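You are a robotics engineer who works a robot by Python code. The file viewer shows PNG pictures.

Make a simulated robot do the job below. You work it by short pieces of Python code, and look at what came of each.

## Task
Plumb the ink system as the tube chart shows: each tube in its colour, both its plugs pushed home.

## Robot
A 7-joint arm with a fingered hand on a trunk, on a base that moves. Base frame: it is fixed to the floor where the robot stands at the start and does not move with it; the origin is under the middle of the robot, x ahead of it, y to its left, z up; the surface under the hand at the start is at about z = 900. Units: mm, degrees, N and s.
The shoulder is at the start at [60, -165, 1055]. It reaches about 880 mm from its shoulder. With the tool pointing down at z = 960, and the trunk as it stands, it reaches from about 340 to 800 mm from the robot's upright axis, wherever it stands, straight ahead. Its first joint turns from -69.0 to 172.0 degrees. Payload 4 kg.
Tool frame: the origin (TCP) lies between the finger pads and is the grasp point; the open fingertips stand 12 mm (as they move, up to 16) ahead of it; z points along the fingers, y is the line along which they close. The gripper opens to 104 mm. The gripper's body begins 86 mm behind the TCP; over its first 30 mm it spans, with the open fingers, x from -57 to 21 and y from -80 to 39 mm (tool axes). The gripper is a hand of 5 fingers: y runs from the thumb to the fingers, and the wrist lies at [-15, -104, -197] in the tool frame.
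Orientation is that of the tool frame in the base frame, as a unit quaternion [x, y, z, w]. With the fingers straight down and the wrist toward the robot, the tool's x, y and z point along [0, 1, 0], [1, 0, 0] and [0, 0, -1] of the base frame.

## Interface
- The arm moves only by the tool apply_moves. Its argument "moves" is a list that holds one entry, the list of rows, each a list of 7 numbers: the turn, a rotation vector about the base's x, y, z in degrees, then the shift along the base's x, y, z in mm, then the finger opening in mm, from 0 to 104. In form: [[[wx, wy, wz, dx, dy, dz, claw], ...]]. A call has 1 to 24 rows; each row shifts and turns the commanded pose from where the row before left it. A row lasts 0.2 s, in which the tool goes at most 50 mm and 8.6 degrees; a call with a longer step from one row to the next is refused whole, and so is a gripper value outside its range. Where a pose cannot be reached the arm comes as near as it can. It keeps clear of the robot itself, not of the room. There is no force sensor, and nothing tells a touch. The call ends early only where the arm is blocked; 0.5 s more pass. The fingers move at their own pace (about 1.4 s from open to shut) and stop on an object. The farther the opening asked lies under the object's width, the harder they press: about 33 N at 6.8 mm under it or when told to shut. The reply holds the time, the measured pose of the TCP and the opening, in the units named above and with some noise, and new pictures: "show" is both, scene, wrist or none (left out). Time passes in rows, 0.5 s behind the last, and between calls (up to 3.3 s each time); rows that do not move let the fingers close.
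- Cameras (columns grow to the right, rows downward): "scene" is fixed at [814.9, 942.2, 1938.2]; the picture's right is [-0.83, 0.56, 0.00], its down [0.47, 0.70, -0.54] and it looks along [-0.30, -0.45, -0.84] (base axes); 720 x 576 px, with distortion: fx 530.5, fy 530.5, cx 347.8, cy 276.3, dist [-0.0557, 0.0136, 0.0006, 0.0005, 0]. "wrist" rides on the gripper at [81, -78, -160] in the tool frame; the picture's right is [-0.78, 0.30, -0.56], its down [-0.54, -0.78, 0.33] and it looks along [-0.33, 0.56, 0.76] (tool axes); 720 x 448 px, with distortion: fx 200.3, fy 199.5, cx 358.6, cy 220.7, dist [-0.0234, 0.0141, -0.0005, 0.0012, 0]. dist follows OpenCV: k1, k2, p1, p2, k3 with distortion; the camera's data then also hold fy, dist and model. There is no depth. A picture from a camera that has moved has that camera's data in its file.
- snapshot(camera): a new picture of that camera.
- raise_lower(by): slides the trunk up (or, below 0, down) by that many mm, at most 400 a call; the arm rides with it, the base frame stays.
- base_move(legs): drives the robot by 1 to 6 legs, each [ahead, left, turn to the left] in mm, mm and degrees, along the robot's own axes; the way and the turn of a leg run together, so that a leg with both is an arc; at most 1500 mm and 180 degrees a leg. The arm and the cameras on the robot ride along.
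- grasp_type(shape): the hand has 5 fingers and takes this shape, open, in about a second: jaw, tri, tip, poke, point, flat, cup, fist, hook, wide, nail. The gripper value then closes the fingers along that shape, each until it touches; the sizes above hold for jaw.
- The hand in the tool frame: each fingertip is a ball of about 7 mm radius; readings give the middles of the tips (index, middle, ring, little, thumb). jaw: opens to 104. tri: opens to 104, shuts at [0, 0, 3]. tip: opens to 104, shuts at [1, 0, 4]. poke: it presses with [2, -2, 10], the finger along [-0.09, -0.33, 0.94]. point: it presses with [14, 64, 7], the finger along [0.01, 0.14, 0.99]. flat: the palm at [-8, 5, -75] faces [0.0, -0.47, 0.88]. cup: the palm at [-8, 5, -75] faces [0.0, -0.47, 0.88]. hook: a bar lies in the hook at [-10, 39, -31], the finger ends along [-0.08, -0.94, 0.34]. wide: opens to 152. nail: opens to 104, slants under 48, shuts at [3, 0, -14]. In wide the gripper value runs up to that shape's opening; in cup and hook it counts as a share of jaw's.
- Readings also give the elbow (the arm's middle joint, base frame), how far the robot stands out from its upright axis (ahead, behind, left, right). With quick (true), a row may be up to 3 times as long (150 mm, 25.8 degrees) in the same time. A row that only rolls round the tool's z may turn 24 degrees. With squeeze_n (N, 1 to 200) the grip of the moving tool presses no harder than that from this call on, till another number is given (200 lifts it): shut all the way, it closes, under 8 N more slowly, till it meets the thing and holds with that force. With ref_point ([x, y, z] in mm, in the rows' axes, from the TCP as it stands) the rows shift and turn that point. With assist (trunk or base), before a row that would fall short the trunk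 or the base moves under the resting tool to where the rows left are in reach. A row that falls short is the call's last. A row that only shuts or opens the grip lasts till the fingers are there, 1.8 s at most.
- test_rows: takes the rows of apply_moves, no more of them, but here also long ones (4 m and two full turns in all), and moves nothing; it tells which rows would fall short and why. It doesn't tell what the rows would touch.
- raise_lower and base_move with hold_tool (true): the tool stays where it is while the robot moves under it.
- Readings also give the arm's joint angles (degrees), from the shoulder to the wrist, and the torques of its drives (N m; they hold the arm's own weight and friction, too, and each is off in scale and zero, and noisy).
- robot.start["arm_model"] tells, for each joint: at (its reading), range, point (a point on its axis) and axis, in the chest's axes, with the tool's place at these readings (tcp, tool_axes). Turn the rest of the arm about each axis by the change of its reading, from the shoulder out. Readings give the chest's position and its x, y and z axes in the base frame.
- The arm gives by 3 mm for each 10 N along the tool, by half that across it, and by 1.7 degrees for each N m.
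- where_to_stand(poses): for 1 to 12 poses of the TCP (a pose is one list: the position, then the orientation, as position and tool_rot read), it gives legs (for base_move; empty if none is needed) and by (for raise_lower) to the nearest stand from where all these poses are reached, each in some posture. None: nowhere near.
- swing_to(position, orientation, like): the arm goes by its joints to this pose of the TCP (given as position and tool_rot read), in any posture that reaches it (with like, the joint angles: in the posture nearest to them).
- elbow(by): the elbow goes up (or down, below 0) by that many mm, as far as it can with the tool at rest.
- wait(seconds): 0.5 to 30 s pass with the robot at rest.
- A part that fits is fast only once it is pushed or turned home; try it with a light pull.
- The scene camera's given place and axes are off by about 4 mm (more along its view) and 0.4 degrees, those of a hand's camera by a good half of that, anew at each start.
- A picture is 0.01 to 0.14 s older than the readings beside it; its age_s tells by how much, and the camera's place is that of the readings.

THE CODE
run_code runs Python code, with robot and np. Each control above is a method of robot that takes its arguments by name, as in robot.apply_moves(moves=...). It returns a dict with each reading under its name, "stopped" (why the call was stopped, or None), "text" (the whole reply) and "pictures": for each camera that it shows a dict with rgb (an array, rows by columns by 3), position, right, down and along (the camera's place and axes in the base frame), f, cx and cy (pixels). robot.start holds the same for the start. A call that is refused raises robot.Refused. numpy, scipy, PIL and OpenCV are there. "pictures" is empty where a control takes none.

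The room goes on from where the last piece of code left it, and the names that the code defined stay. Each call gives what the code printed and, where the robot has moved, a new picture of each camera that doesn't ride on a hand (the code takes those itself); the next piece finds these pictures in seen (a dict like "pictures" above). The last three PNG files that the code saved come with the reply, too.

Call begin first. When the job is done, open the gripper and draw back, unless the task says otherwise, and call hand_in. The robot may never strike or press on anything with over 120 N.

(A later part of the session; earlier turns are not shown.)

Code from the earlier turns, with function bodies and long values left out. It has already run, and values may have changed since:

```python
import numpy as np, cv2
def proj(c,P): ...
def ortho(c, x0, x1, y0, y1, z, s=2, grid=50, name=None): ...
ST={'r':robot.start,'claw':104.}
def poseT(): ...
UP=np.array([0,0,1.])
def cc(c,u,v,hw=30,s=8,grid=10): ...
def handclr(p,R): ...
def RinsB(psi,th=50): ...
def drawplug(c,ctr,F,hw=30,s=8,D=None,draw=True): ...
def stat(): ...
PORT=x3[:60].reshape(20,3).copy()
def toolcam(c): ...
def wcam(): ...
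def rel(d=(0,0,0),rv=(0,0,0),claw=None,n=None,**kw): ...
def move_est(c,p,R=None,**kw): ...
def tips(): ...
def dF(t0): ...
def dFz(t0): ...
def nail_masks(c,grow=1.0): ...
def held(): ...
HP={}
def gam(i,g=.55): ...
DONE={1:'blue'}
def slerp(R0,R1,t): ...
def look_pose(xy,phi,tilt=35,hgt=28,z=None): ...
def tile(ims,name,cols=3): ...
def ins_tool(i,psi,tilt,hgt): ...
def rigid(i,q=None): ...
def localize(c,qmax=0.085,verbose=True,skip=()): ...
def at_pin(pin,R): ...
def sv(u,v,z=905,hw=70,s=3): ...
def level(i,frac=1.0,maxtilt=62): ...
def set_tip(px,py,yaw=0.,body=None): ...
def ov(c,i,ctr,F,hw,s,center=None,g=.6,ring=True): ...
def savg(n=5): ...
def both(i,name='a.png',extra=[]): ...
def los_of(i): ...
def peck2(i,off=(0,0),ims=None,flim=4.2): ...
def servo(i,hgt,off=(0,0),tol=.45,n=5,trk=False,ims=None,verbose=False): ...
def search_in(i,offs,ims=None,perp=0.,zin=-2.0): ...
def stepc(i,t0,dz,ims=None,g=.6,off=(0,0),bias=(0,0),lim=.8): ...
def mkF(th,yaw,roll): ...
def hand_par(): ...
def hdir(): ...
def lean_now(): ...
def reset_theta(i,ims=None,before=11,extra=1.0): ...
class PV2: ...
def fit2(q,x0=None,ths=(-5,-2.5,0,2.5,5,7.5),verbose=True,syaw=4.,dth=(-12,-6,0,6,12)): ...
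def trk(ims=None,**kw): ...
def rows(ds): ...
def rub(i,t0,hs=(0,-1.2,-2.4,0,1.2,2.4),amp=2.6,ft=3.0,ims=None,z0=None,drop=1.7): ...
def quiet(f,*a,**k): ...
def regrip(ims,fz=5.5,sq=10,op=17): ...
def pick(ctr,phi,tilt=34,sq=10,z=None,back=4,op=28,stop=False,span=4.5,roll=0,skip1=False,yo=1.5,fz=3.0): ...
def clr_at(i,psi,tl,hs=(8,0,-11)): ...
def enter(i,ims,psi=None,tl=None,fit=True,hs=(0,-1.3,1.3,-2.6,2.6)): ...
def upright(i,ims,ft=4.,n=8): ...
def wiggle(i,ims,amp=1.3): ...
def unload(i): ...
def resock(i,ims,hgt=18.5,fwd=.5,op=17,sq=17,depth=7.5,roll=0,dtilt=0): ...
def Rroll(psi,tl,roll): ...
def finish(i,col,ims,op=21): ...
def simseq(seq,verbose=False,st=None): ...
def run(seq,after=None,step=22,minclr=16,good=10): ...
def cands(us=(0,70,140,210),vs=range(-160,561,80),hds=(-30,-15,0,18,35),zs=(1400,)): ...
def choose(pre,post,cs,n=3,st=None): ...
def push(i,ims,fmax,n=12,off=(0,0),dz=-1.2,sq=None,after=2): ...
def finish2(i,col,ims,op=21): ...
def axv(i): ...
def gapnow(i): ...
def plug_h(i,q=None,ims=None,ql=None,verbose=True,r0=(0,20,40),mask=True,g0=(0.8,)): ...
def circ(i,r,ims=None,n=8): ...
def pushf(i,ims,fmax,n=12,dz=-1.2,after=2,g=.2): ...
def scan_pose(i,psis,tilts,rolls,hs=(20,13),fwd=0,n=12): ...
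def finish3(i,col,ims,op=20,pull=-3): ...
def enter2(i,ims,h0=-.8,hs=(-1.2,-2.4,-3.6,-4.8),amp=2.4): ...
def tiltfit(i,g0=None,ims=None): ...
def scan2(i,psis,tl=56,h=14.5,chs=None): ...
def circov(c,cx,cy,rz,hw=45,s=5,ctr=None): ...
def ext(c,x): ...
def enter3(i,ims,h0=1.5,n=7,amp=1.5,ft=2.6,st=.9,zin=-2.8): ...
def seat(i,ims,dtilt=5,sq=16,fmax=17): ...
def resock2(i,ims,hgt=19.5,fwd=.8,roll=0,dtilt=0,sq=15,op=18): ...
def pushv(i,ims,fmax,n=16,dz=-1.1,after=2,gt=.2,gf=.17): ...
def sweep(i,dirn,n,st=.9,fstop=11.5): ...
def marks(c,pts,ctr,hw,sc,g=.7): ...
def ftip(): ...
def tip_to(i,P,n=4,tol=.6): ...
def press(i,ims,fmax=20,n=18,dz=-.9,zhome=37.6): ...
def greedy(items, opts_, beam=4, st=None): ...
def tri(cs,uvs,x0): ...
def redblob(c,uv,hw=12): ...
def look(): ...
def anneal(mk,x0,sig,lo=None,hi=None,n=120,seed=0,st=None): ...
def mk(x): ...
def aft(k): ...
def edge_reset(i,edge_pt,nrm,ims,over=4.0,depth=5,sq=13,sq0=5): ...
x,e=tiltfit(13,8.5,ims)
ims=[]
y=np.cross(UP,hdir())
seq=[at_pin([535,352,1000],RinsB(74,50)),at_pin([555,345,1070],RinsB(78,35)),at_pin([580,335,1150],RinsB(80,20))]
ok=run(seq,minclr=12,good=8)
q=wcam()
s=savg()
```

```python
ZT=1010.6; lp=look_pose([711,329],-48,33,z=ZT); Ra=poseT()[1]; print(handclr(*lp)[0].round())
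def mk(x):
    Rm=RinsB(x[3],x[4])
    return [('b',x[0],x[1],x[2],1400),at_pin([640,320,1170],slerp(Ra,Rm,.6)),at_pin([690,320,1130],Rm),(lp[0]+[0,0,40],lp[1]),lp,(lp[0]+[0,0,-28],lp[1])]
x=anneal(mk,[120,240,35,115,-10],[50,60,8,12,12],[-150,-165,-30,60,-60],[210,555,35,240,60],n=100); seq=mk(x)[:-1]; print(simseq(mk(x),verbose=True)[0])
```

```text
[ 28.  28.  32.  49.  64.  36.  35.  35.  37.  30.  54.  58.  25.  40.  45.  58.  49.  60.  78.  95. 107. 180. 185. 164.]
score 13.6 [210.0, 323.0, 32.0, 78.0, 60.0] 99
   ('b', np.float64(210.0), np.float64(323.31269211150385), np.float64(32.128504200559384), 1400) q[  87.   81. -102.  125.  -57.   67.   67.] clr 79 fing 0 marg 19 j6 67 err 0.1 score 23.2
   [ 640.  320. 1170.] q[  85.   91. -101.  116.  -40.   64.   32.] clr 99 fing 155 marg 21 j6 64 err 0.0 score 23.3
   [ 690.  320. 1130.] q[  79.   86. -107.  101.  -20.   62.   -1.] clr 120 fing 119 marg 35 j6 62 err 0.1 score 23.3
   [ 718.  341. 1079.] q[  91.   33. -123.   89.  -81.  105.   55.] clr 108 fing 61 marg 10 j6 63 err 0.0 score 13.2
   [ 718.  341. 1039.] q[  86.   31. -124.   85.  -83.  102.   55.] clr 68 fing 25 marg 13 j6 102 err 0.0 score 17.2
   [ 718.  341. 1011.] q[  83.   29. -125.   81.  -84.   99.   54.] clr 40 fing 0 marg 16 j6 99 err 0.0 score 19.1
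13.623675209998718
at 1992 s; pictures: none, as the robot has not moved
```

```python
seq=[at_pin([630,320,1180],RinsB(85,15)),('b',208,320,34,1400),at_pin([700,325,1130],slerp(RinsB(85,15),lp[1],.6)),(lp[0]+[0,0,35],lp[1]),lp]; print(simseq(seq,verbose=True)[0])
rel(claw=40,n=1); ok=run(seq,good=8); q=wcam(); tile([cc(q,360,255,60,5)],'a.png',1)
```

```text
[ 630.  320. 1180.] q[ 89.  40. -98.  60. -48.  92.  52.] clr 106 fing 163 marg 23 j6 83 err 0.0 score 23.3
   ('b', 208, 320, 34, 1400) q[  93.   79. -100.  115.  -53.   82.   64.] clr 136 fing 0 marg 23 j6 82 err 0.0 score 23.3
   [ 700.  325. 1130.] q[  92.   54. -108.   98.  -72.  103.   59.] clr 145 fing 117 marg 12 j6 86 err 0.0 score 16.2
   [ 718.  341. 1074.] q[  86.   37. -117.   89.  -85.  108.   56.] clr 103 fing 57 marg 7 j6 104 err 0.0 score 9.1
   [ 718.  341. 1039.] q[  83.   35. -118.   85.  -87.  105.   55.] clr 68 fing 25 marg 10 j6 105 err 0.0 score 12.8
9.476728478360558
elbow 48 [ 102.   52. -122.  101.  -66.   95.   59.]
t 2004.0 tcp [ 723.51  336.6  1058.9 ] q [  94.   34. -129.   91.  -78.  100.   57.] elb [ 695.  241. 1410.] open 39.1 clr [102.  56.] chest [ 218.  321. 1402.]

t 2004.7 tcp [ 723.   336.6 1025.9] q [  90.   32. -130.   88.  -80.   97.   57.] elb [ 694.  251. 1392.] open 39.1 clr [68. 25.] chest [ 218.  322. 1402.]
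at 2005 s; pictures: scene, a.png
```

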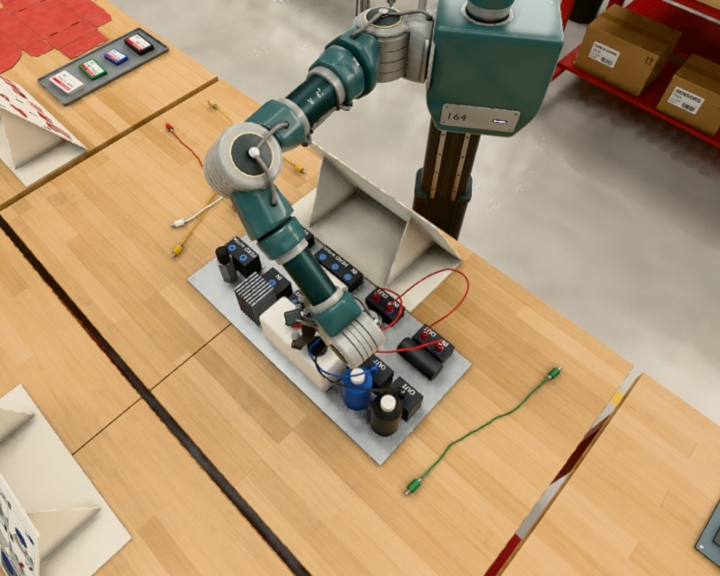

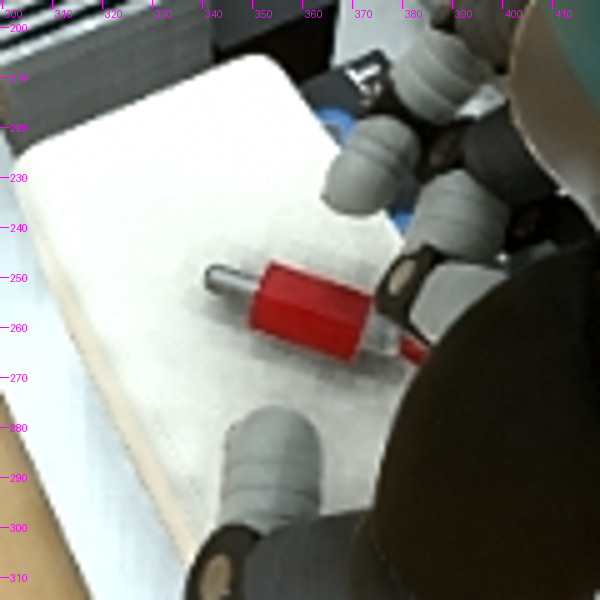

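```python
ok=pick(np.array([711,329,ZT]),-48,tilt=33,roll=0,yo=0,fz=4.5,back=3.5,z=ZT); print(ok); stat()
```

```text
fit1 [711.18 334.06 -50.96   4.11] 10.4
fit2 [711.7  333.11 -51.09  12.36] 9.1
touch [-0.4 -0.1 -0.5  0.8  2.2  3.6  6.8] pin [ 710.01  335.23 1012.82]
fit3 [713.78 330.31 -65.12  13.7 ] 9.4 in tool [ 6.17 -0.19 -9.13]
(11.1, [3.2, 11.5, -14.9], [2.5, -13.8, -15.7])
(9.5, [2.6, 12.6, -13.7], [2.4, -14.4, -15.0])
  fit2 [(74, -5.0, 94), (71, -2.5, 86), (66, 0.0, 82), (63, 2.5, 76), (60, 5.0, 72), (55, 7.5, 72)]
  grip: along 5.5 shallow 4.6 theta 60.3 yaw 4.8 off flats -18
     tip [24.76  0.93  3.37]
True
t 2014.3 tcp [ 714.26  327.97 1008.8 ] q [  88.   32. -130.   87.  -79.   96.   58.] elb [ 693.  247. 1376.] open 9.5 clr [52. 12.] chest [ 219.  322. 1402.]
at 2014 s; pictures: scene, pk.png
```

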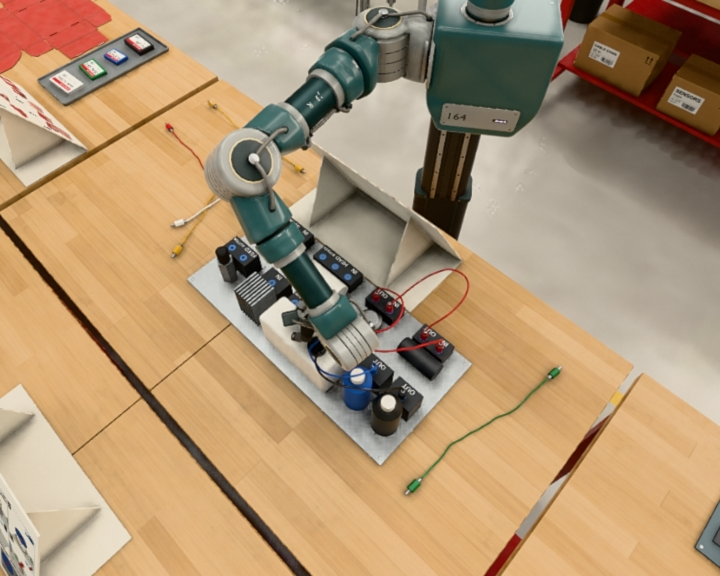

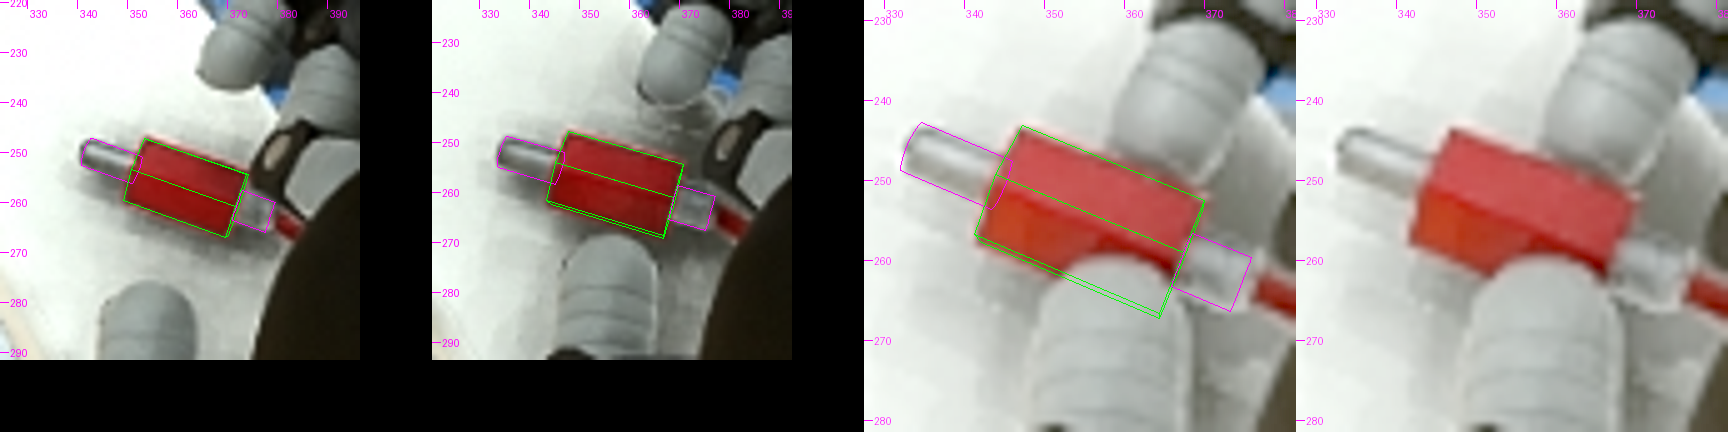

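```python
ims=[]; regrip(ims); tile(ims,'pk.png',4); stat()
```

```text
[1.3 2.8] [2.4 3.3 6.6] pin [ 709.87  334.54 1012.73]
(11.6, [3.9, 12.3, -14.2], [3.1, -13.7, -16.0])
(11.4, [3.9, 12.3, -14.2], [3.4, -14.1, -14.7])
  fit2 [(76, -5.0, 95), (73, -2.5, 85), (69, 0.0, 78), (64, 2.5, 74), (60, 5.0, 75), (56, 7.5, 78)]
  grip: along 6.1 shallow 2.7 theta 64.2 yaw 2.9 off flats -17
     tip [27.32  0.2   0.44]
t 2021.8 tcp [ 714.23  328.28 1012.4 ] q [  88.   33. -129.   88.  -79.   96.   59.] elb [ 694.  246. 1379.] open 11.4 clr [57. 17.] chest [ 219.  321. 1403.]
at 2022 s; pictures: scene, pk.png
```

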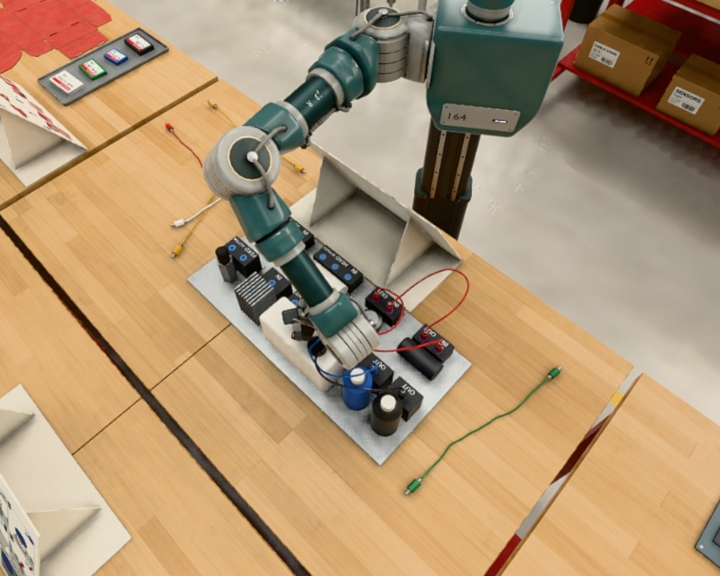

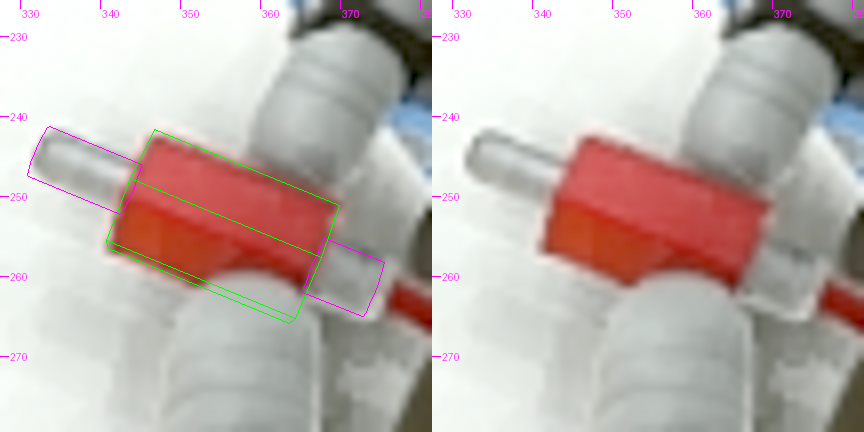

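```python
rel(claw=0,squeeze_n=14,n=3); rel(n=2); print(tips()); ims=[]; trk(ims); tile(ims,'pk.png',2)
scan_pose(14,[60,66,72,78,84],[52,56,60],[0])
```

```text
(11.0, [3.9, 12.3, -14.2], [3.4, -14.1, -14.7])
  fit2 [(73, -5.0, 89), (71, -2.5, 82), (65, 0.0, 80), (62, 2.5, 78), (57, 5.0, 79), (52, 7.5, 87)]
  grip: along 5.9 shallow 3.9 theta 62.1 yaw 2.4 off flats -16
     tip [26.04  0.04  2.34]
5.2 60 52 0 [3, 3, 7, 27, 31, 26, 23, 42, 60, 59, 71, 50, 5, 23, 25, 37, 41] 23.0 45.0
5.2 66 52 0 [3, 3, 7, 27, 31, 26, 23, 42, 60, 59, 71, 49, 5, 23, 25, 37, 41] 23.0 55.0
5.2 72 52 0 [3, 3, 8, 27, 29, 26, 23, 42, 60, 59, 71, 49, 5, 23, 25, 37, 41] 25.0 59.0
5.2 78 52 0 [3, 3, 8, 27, 28, 26, 23, 43, 60, 59, 71, 49, 5, 23, 25, 37, 41] 34.0 62.0
5.2 84 52 0 [3, 3, 8, 26, 27, 26, 23, 43, 60, 59, 71, 49, 5, 23, 25, 37, 41] 26.0 64.0
4.8 78 56 0 [3, 3, 8, 26, 26, 26, 23, 42, 60, 59, 70, 47, 5, 21, 23, 33, 37] 22.0 62.0
4.8 84 56 0 [3, 3, 8, 25, 25, 26, 23, 42, 60, 59, 70, 46, 5, 21, 23, 33, 37] 23.0 65.0
4.4 84 60 0 [3, 3, 7, 24, 22, 25, 22, 42, 60, 58, 68, 44, 4, 19, 20, 29, 33] 19.0 65.0
4.3 72 56 0 [3, 3, 7, 26, 27, 26, 23, 42, 60, 59, 70, 47, 5, 21, 23, 33, 37] 13.0 59.0
3.5 60 56 0 [3, 3, 7, 26, 30, 26, 23, 42, 60, 59, 70, 48, 5, 21, 23, 34, 37] 10.0 41.0
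3.5 66 56 0 [3, 3, 7, 27, 28, 26, 23, 42, 60, 59, 70, 48, 5, 21, 23, 33, 37] 10.0 56.0
3.3 78 60 0 [3, 3, 7, 25, 23, 25, 22, 42, 60, 58, 68, 44, 4, 19, 20, 29, 33] 10.0 62.0
at 2023 s; pictures: scene, pk.png
```

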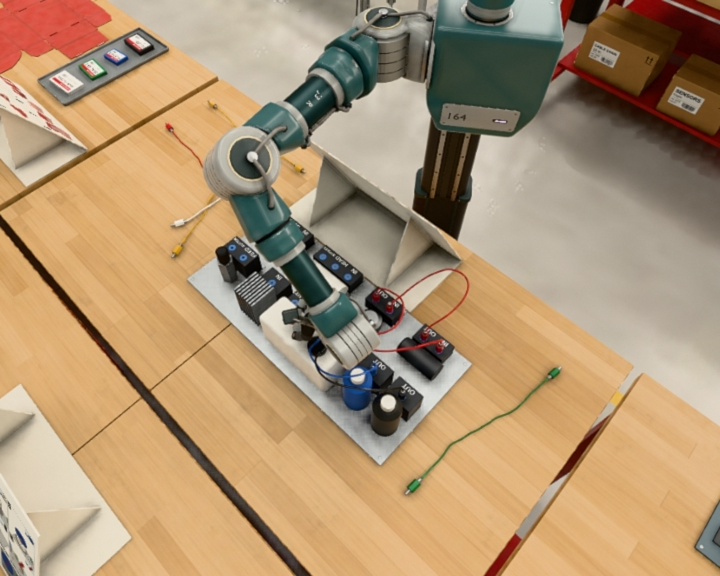

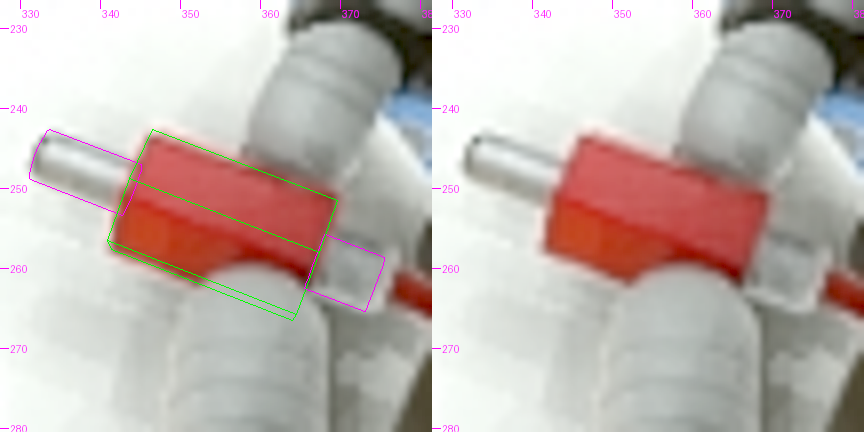

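```python
p0,R0=poseT(); R1=RinsB(78,54)
def mk(x):
    return [at_pin([700,330,1075],R0), at_pin([x[0],x[1],x[2]],slerp(R0,R1,x[3]/100)),('b',x[4],x[5],x[6],1400), at_pin([560,300,1060],slerp(R0,R1,.85)), at_pin([531,296,1010],R1), ins_tool(14,78,56,26), ins_tool(14,78,60,5), ins_tool(14,78,52,-10)]
x=anneal(mk,[640,320,1100,45,120,150,35],[25,25,20,12,40,40,6],[560,250,1070,10,-50,-170,-35],[700,400,1160,80,218,560,36])
simseq(mk(x),verbose=True)[0]
```

```text
score 19.3 [570.0, 310.0, 1070.0, 29.0, 52.0, 41.0, 36.0] 119
   [ 700.  330. 1075.] q[  94.   36. -129.   94.  -77.  100.   60.] clr 80 fing 37 marg 15 j6 98 err 0.0 score 19.3
   [ 570.  310. 1070.] q[  95.   58. -125.  125.  -79.   78.   74.] clr 78 fing 63 marg 19 j6 78 err 0.0 score 23.3
   ('b', np.float64(51.82602845832365), np.float64(41.202383689647085), np.float64(36.0), 1400) q[  85.   10. -113.   44.  -61.   96.   45.] clr 78 fing 0 marg 19 j6 78 err 0.3 score 23.0
   [ 560.  300. 1060.] q[ 72.  45. -93.  78. -47.  55.  35.] clr 78 fing 98 marg 24 j6 55 err 0.0 score 23.3
   [ 531.  296. 1010.] q[ 55.  48. -85.  81. -37.  44.  18.] clr 72 fing 58 marg 57 j6 44 err 0.1 score 23.5
   [529. 295. 997.] q[ 52.  47. -83.  80. -36.  44.  13.] clr 66 fing 45 marg 64 j6 44 err 0.0 score 23.6
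   [528. 293. 975.] q[ 47.  46. -79.  76. -33.  45.   5.] clr 39 fing 24 marg 68 j6 45 err 0.0 score 18.9
   [529. 297. 960.] q[ 52.  43. -85.  74. -37.  45.  14.] clr 48 fing 9 marg 62 j6 45 err 0.0 score 23.0
at 2023 s; pictures: none, as the robot has not moved
```

```python
seq=mk(x)[:5]; ims=[]
def aft(k):
    ims.append(gam(cc(wcam(),355,254,30,5),.6)); print(k,ST['r']['opening']); return held()
ok=run(seq,aft); trk(ims); print(lean_now()); tile(ims,'pk.png',4); sv(wcam(),'w.png') if False else None
```

```text
0 10.9
1 10.9
2 10.9
3 9.8
4 9.8
t 2038.8 tcp [ 531.65  307.19 1003.7 ] q [ 56.  49. -84.  84. -40.  42.  21.] elb [ 498. -138. 1264.] open 9.8 clr [71. 59.] chest [  55.   41. 1396.]
  fit2 [(91, -5.0, 110), (86, -2.5, 99), (81, 0.0, 87), (76, 2.5, 80), (72, 5.0, 82), (67, 7.5, 90)]
  grip: along 5.7 shallow 5.0 theta 76.3 yaw 2.8 off flats -29
     tip [28.95  0.31 -2.85]
21.226997548045233
at 2039 s; pictures: scene, pk.png
```

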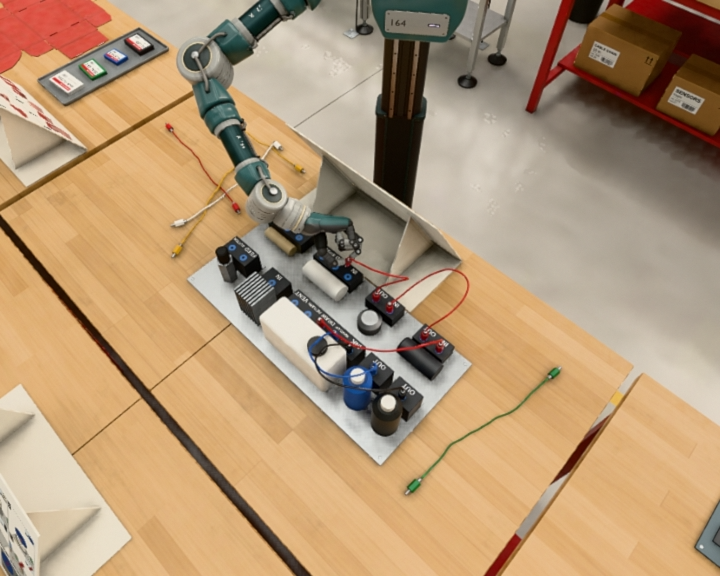

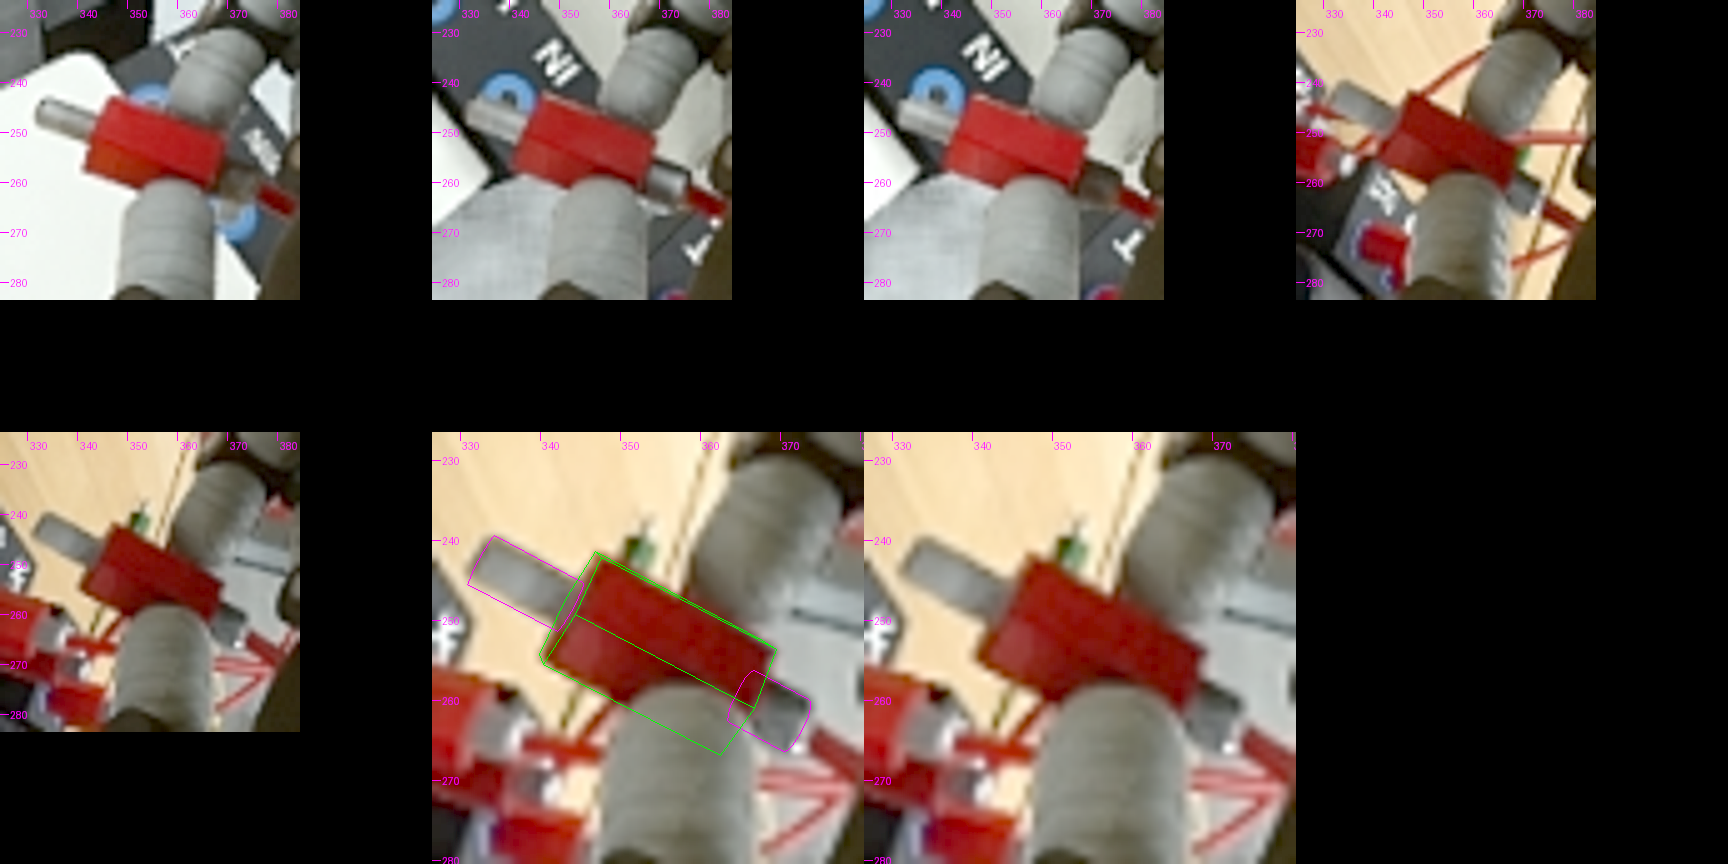

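```python
ims=[]
ok=run([(lambda pr:(pr[0]+[0,25,0],pr[1]))(ins_tool(14,78,56,26))]); trk(ims); print(lean_now())
edge_reset(14,[531,322,941],[0,1],ims); print(lean_now(),tips()); tile(ims,'pk.png',4)
```

```text
t 2040.4 tcp [531.82 341.34 988.7 ] q [ 54.  43. -83.  78. -38.  43.  17.] elb [ 497. -108. 1243.] open 9.8 clr [43. 46.] chest [  55.   41. 1396.]
  fit2 [(91, -5.0, 133), (86, -2.5, 124), (81, 0.0, 115), (77, 2.5, 108), (72, 5.0, 108), (68, 7.5, 115)]
  grip: along 5.8 shallow 4.8 theta 76.1 yaw 3.1 off flats -28
     tip [28.96  0.42 -2.85]
20.955845488505915
  down [-0.57 -0.22 -4.04] -0.4
   at -0.2 [-0.6  2.5 -0.7] (9.8, [2.7, 11.5, -14.1], [2.8, -13.6, -15.2])
   at -1.3 [-0.6  2.3 -1. ] (9.9, [3.1, 11.4, -13.6], [2.8, -13.6, -15.2])
  fit2 [(85, -5.0, 87), (80, -2.5, 80), (75, 0.0, 74), (70, 2.5, 73), (65, 5.0, 80), (60, 7.5, 81)]
  grip: along 5.5 shallow 6.3 theta 72.4 yaw 1.6 off flats -29
     tip [27.48 -0.3   0.11]
16.5636178506064 (9.0, [2.1, 11.3, -13.1], [2.8, -13.6, -15.2])
at 2053 s; pictures: scene, pk.png
```

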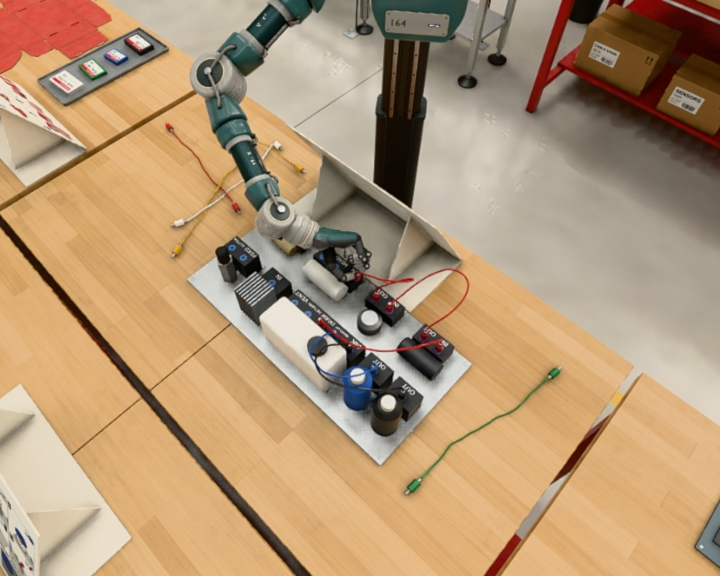

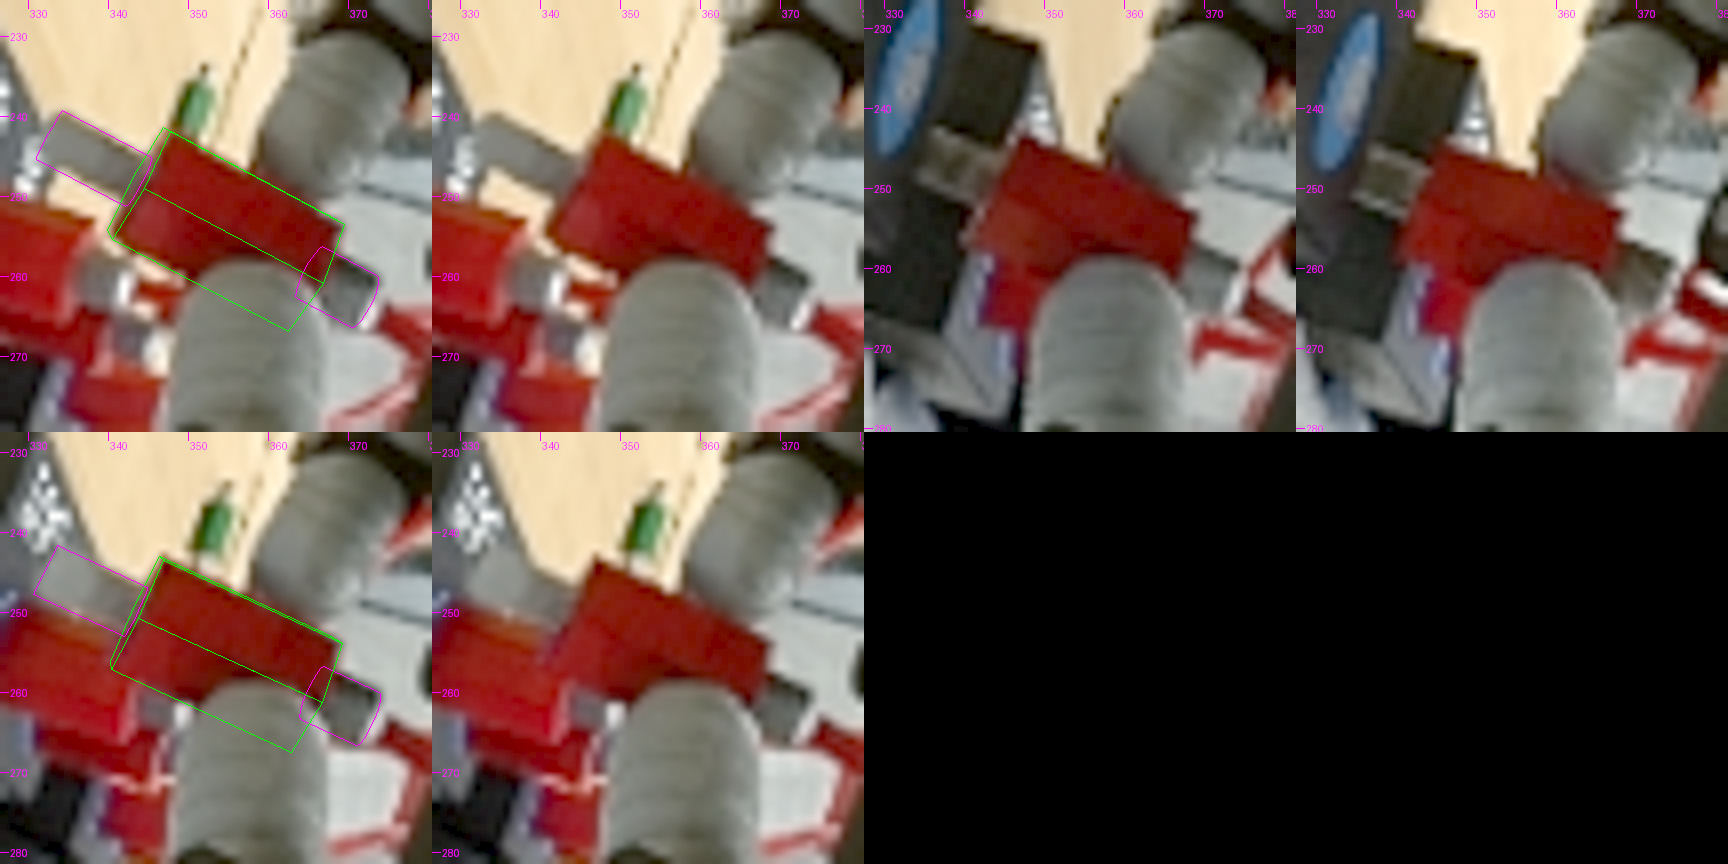

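```python
ims=[]
move_est(wcam(),*ins_tool(14,78,61,14)); rel(); trk(ims); print(lean_now(),tips())
ok=enter3(14,ims,h0=1.5); print(ok,tips()); x,e=tiltfit(14,8.5,ims); print(x.round(1),e); tile(ims,'pk.png',4)
```

```text
fit2 [(86, -5.0, 150), (82, -2.5, 147), (80, 0.0, 147), (76, 2.5, 148), (71, 5.0, 153), (68, 7.5, 158)]
  grip: along 6.5 shallow 5.3 theta 79.5 yaw 0.1 off flats 25
     tip [30.29 -0.85 -3.75]
23.690281564889826 (9.0, [2.1, 11.3, -13.1], [2.8, -13.6, -15.2])
   [0.7  1.66 7.03] lean 18.4
  peck: contact los 2.7 perp -0.3 z -0.3 | end z -0.3 F 2.9
  h 1.2 y -0.6 z 0.1 F 2.9
  h -0.7 y -0.5 z -1.7 F 1.3
  h -0.6 y -0.1 z -3.0 F 2.4
True (8.1, [4.8, 10.8, -13.7], [3.3, -13.3, -15.5])
[ 7.4 -3.4  7.9 -5.7 -0.7] 122.08307122498948
at 2064 s; pictures: scene, pk.png
```

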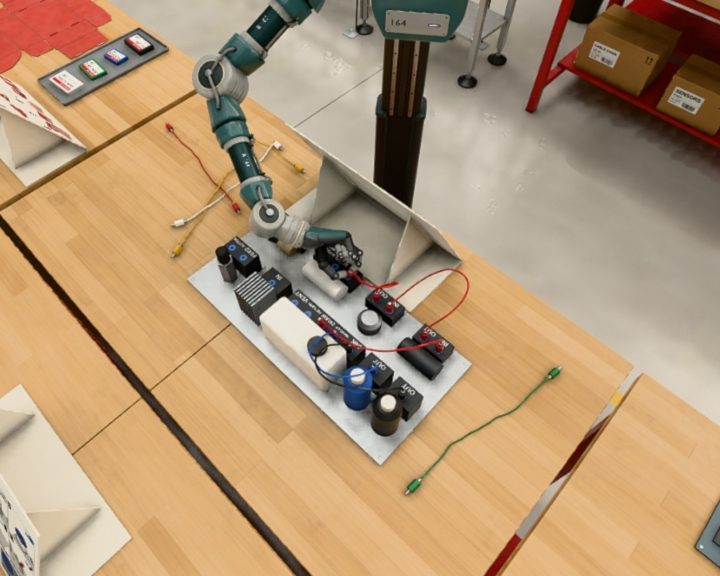

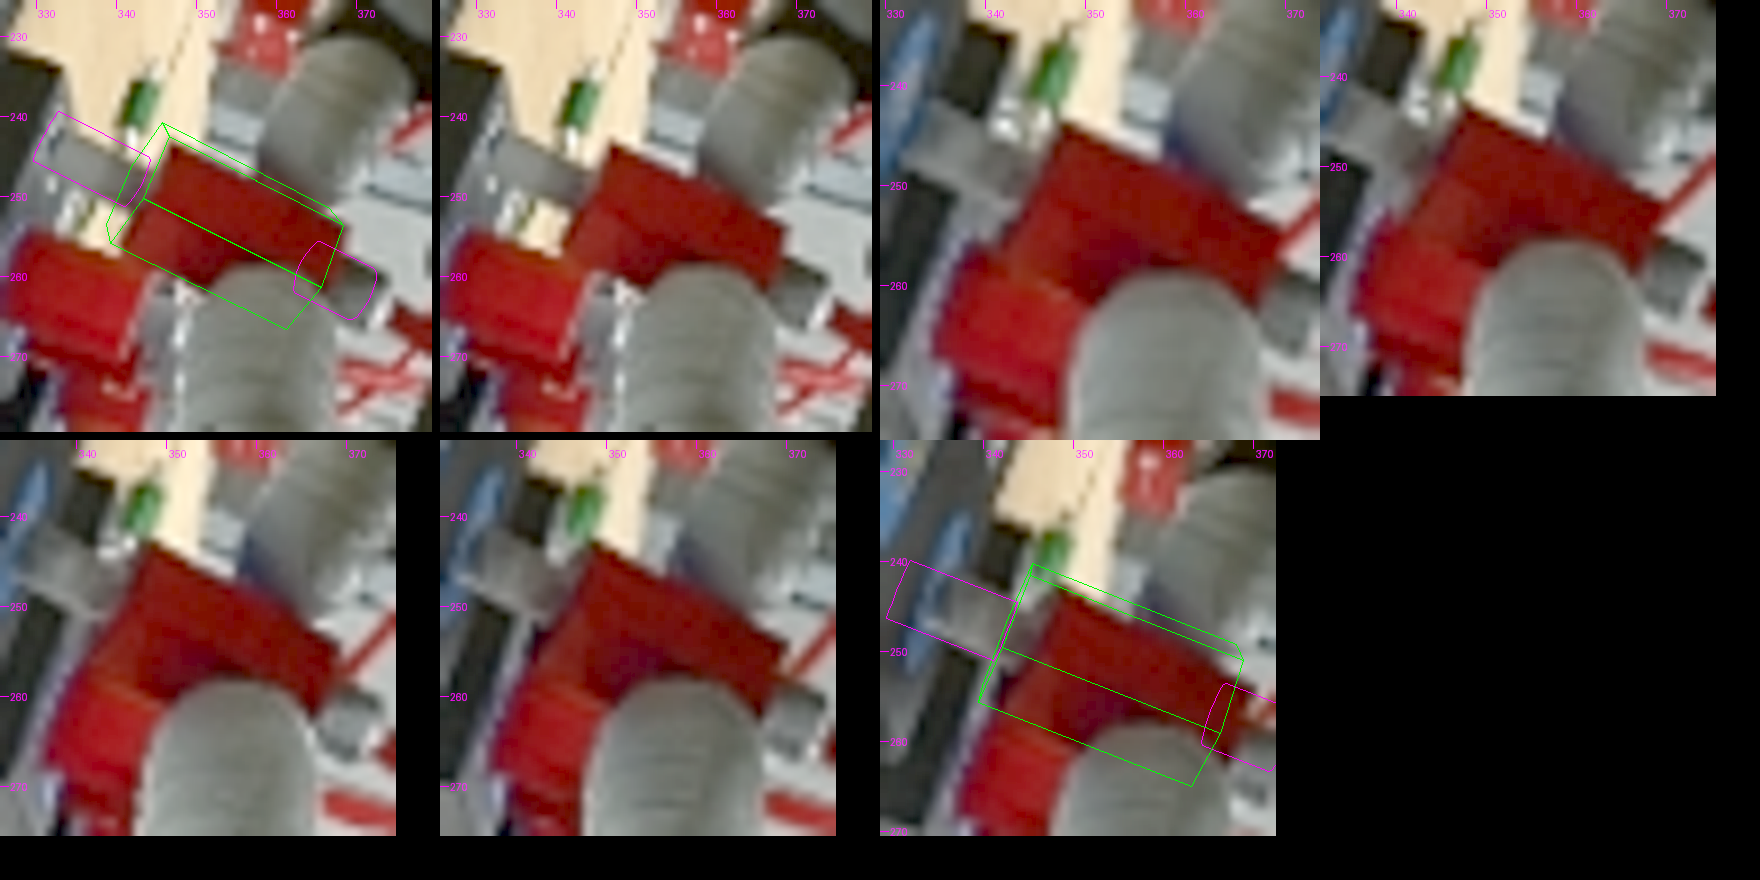

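```python
q=wcam(); ql=localize(q,verbose=False,skip=tuple(DONE)); print(proj(ql,PORT[14]),proj(ql,PORT[14]+[0,5,0]),proj(ql,PORT[14]+[5,0,0]),proj(ql,PORT[14]+[0,0,5]))
tile([gam(cc(q,350,252,26,16),.6),gam(cc(q,350,252,104,4),.7)],'pk.png',2)
```

```text
[334.67 243.8 ] [334.99 245.34] [332.63 249.13] [340.12 245.6 ]
at 2064 s; pictures: pk.png
```

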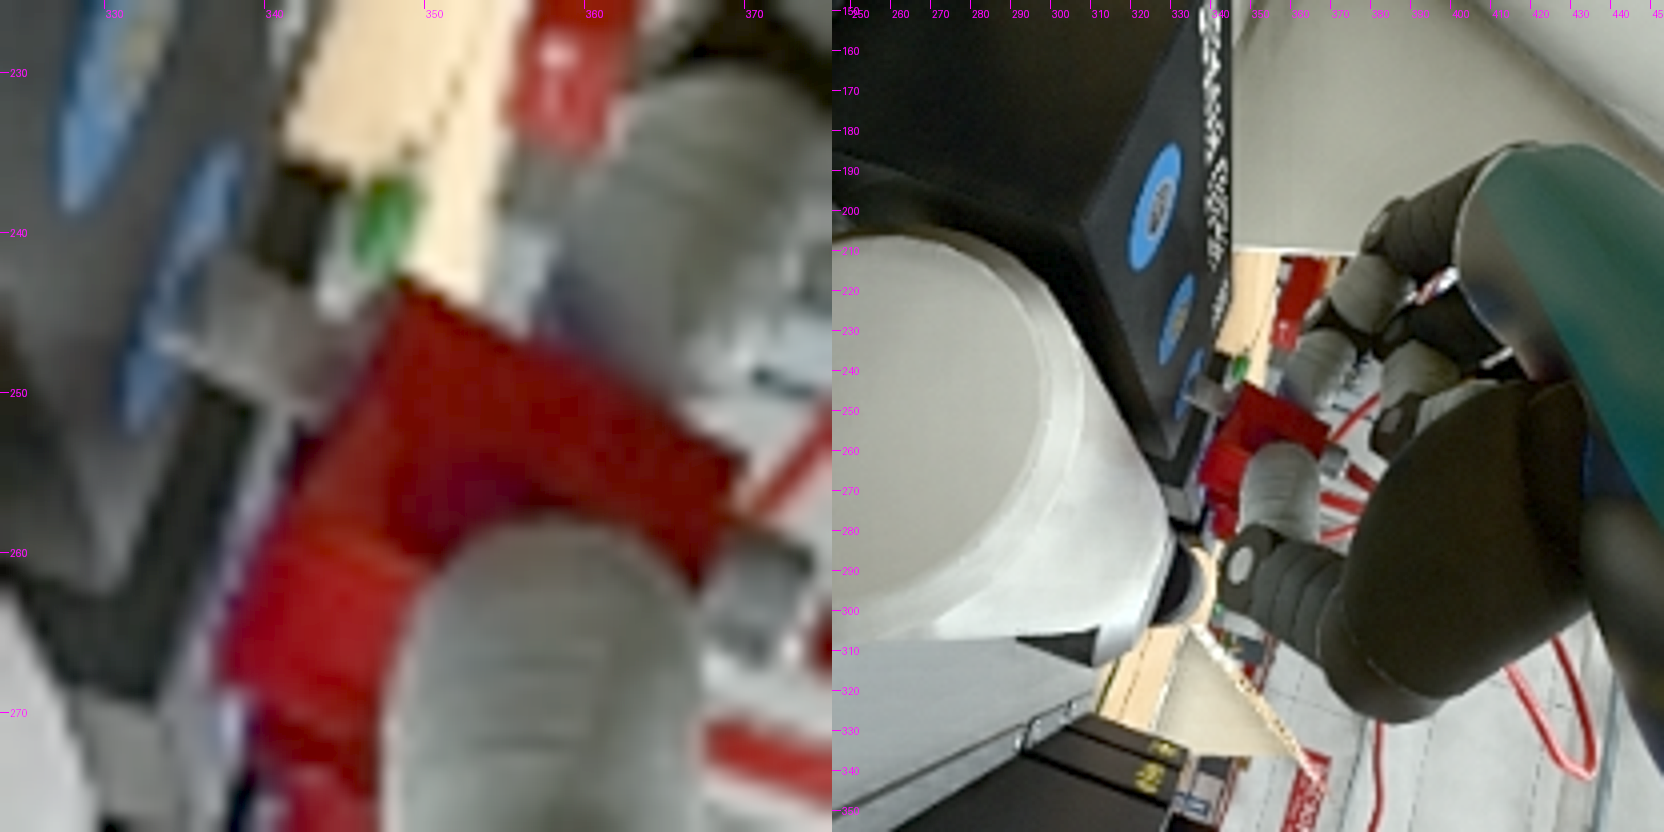

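```python
_nail_masks0=nail_masks
CUR={'i':14,'on':True}
def nail_masks(c,grow=1.0):
    m,mi=_nail_masks0(c,grow)
    if not CUR['on']: return m,mi
    mm=m.astype(np.uint8); a=np.radians(np.arange(0,360,30))
    for j in DONE:
        if j==CUR['i'] or DONE[j]!=CUR.get('col','red'): continue
        P=np.vstack([PORT[j]+np.c_[8.3*np.cos(a),8.3*np.sin(a),0*a+z] for z in (-1,23)])
        if ((P-c['position'])@c['along']).min()<30: continue
        uv=proj(c,P)
        if np.abs(uv-[358,250]).max()>150: continue
        cv2.fillConvexPoly(mm,cv2.convexHull(np.round(uv*16).astype(np.int32)),1,cv2.LINE_8,4)
    return mm>0,mi
def trk(ims=None,loc=True,**kw):
    q=wcam()
    if loc and q['position'][2]<1060:
        try: q=localize(q,verbose=False,skip=tuple(DONE))
        except Exception as e: pass
    fit2(q,**kw)
    if ims is not None: ims+=[gam(drawplug(toolcam(q),HP['c'],HP['F'],27,8),.55),gam(drawplug(toolcam(q),HP['c'],HP['F'],27,8,draw=False),.55)]
    return q
print(wcam()['position'],HP['ql']['position'])
ims=[]; m,_=nail_masks(ql); x0=hand_par(); print(x0)
x0=np.array([7.5,-9.,76,1.5,0]); fit2(ql,x0=x0); ims+=[gam(drawplug(toolcam(ql),HP['c'],HP['F'],27,12),.55)]
qq=dict(ql); qq['rgb']=np.where(m[...,None],ql['rgb']//3,ql['rgb']); ims.append(gam(cc(qq,355,254,27,12),.55)); print(rigid(14),lean_now()); tile(ims,'pk.png',2)
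```

```text
[571.21 126.73 966.3 ] [570.02 126.97 966.61]
[ 8.66 -7.75 79.51  0.13 54.77]
  fit2 [(89, -5.0, 89), (84, -2.5, 81), (80, 0.0, 76), (75, 2.5, 77), (69, 5.0, 79), (65, 7.5, 86)]
  grip: along 4.6 shallow 5.0 theta 78.6 yaw 0.8 off flats -29
     tip [28.32 -0.69 -4.08]
[ 0.03  0.06 -1.12] 17.493433496971527
at 2064 s; pictures: pk.png
```

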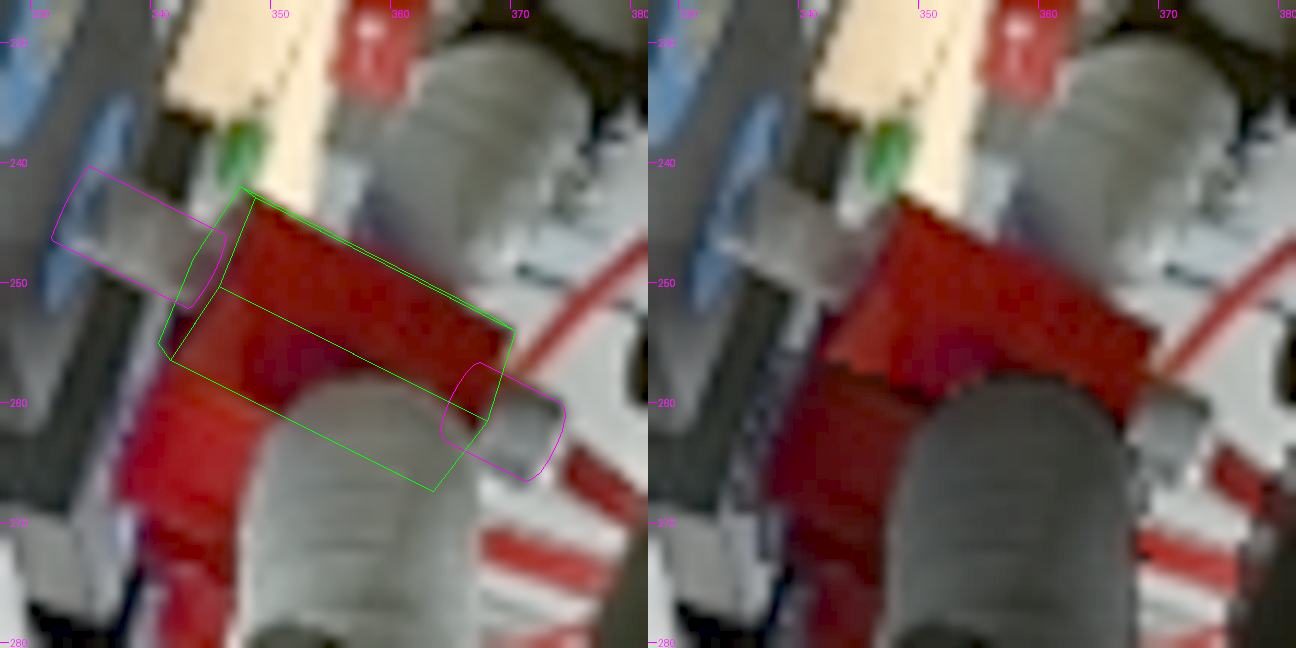

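```python
def work(i,ims,n=4,amp=1.2,ft=2.8,st=.9,zin=-3.5):
    h=hdir(); y=np.cross(UP,h); t0=HP['t0']; d=rigid(i); f=dFz(t0)
    for k in range(n):
        e=-st*h-np.clip(d@y,-1,1)*y*.5; dz=np.clip((f-ft)*.6,-1.2,1.2)
        rows([e*.5+dz*UP,y*amp,e*.5,-y*amp,-y*amp,0*y,y*amp]); d=rigid(i); f=dFz(t0)
        if f<ft-1: rel([0,0,-min(2,(ft-f)*.8)]); d=rigid(i); f=dFz(t0)
        print('  h %.1f y %.1f z %.1f F %.1f'%(d@h,d@y,d[2],f),dF(t0).round(1),tips()); ims.append(gam(cc(HP['ql'],354,254,22,9),.55))
        if d[2]+(f-ft)*.25<zin: return True
    return False
ims=[]; print(work(14,ims)); trk(ims); print(rigid(14),lean_now()); x,e=tiltfit(14,8.5,ims); print(x.round(1),e); tile(ims,'pk.png',4)
```

```text
h -0.4 y 0.3 z -1.2 F 4.0 [1.7 2.5 2.4] (8.3, [4.2, 10.7, -12.5], [3.3, -13.3, -15.5])
  h -1.9 y -0.7 z -0.7 F 3.6 [2.  3.4 1.5] (8.0, [4.2, 10.7, -12.5], [3.3, -13.3, -15.5])
  h -2.2 y -0.1 z -0.5 F 2.5 [1.4 4.1 0.1] (7.7, [4.2, 10.7, -12.5], [2.5, -12.3, -15.1])
  h -3.6 y -0.5 z -0.3 F 4.5 [1.5 3.5 2.3] (8.0, [4.2, 10.7, -12.5], [4.4, -13.0, -15.1])
False
  fit2 [(83, -5.0, 101), (78, -2.5, 91), (74, 0.0, 86), (70, 2.5, 86), (65, 5.0, 95), (59, 7.5, 98)]
  grip: along 5.8 shallow 4.1 theta 72.8 yaw 1.0 off flats -28
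     tip [28.54 -0.79 -2.05]
[ 0.21 -2.05 -1.43] 11.51680735917944
[  9.5  -3.5   5.4 -14.3  -0.2] 103.9461274227407
at 2070 s; pictures: scene, pk.png
```

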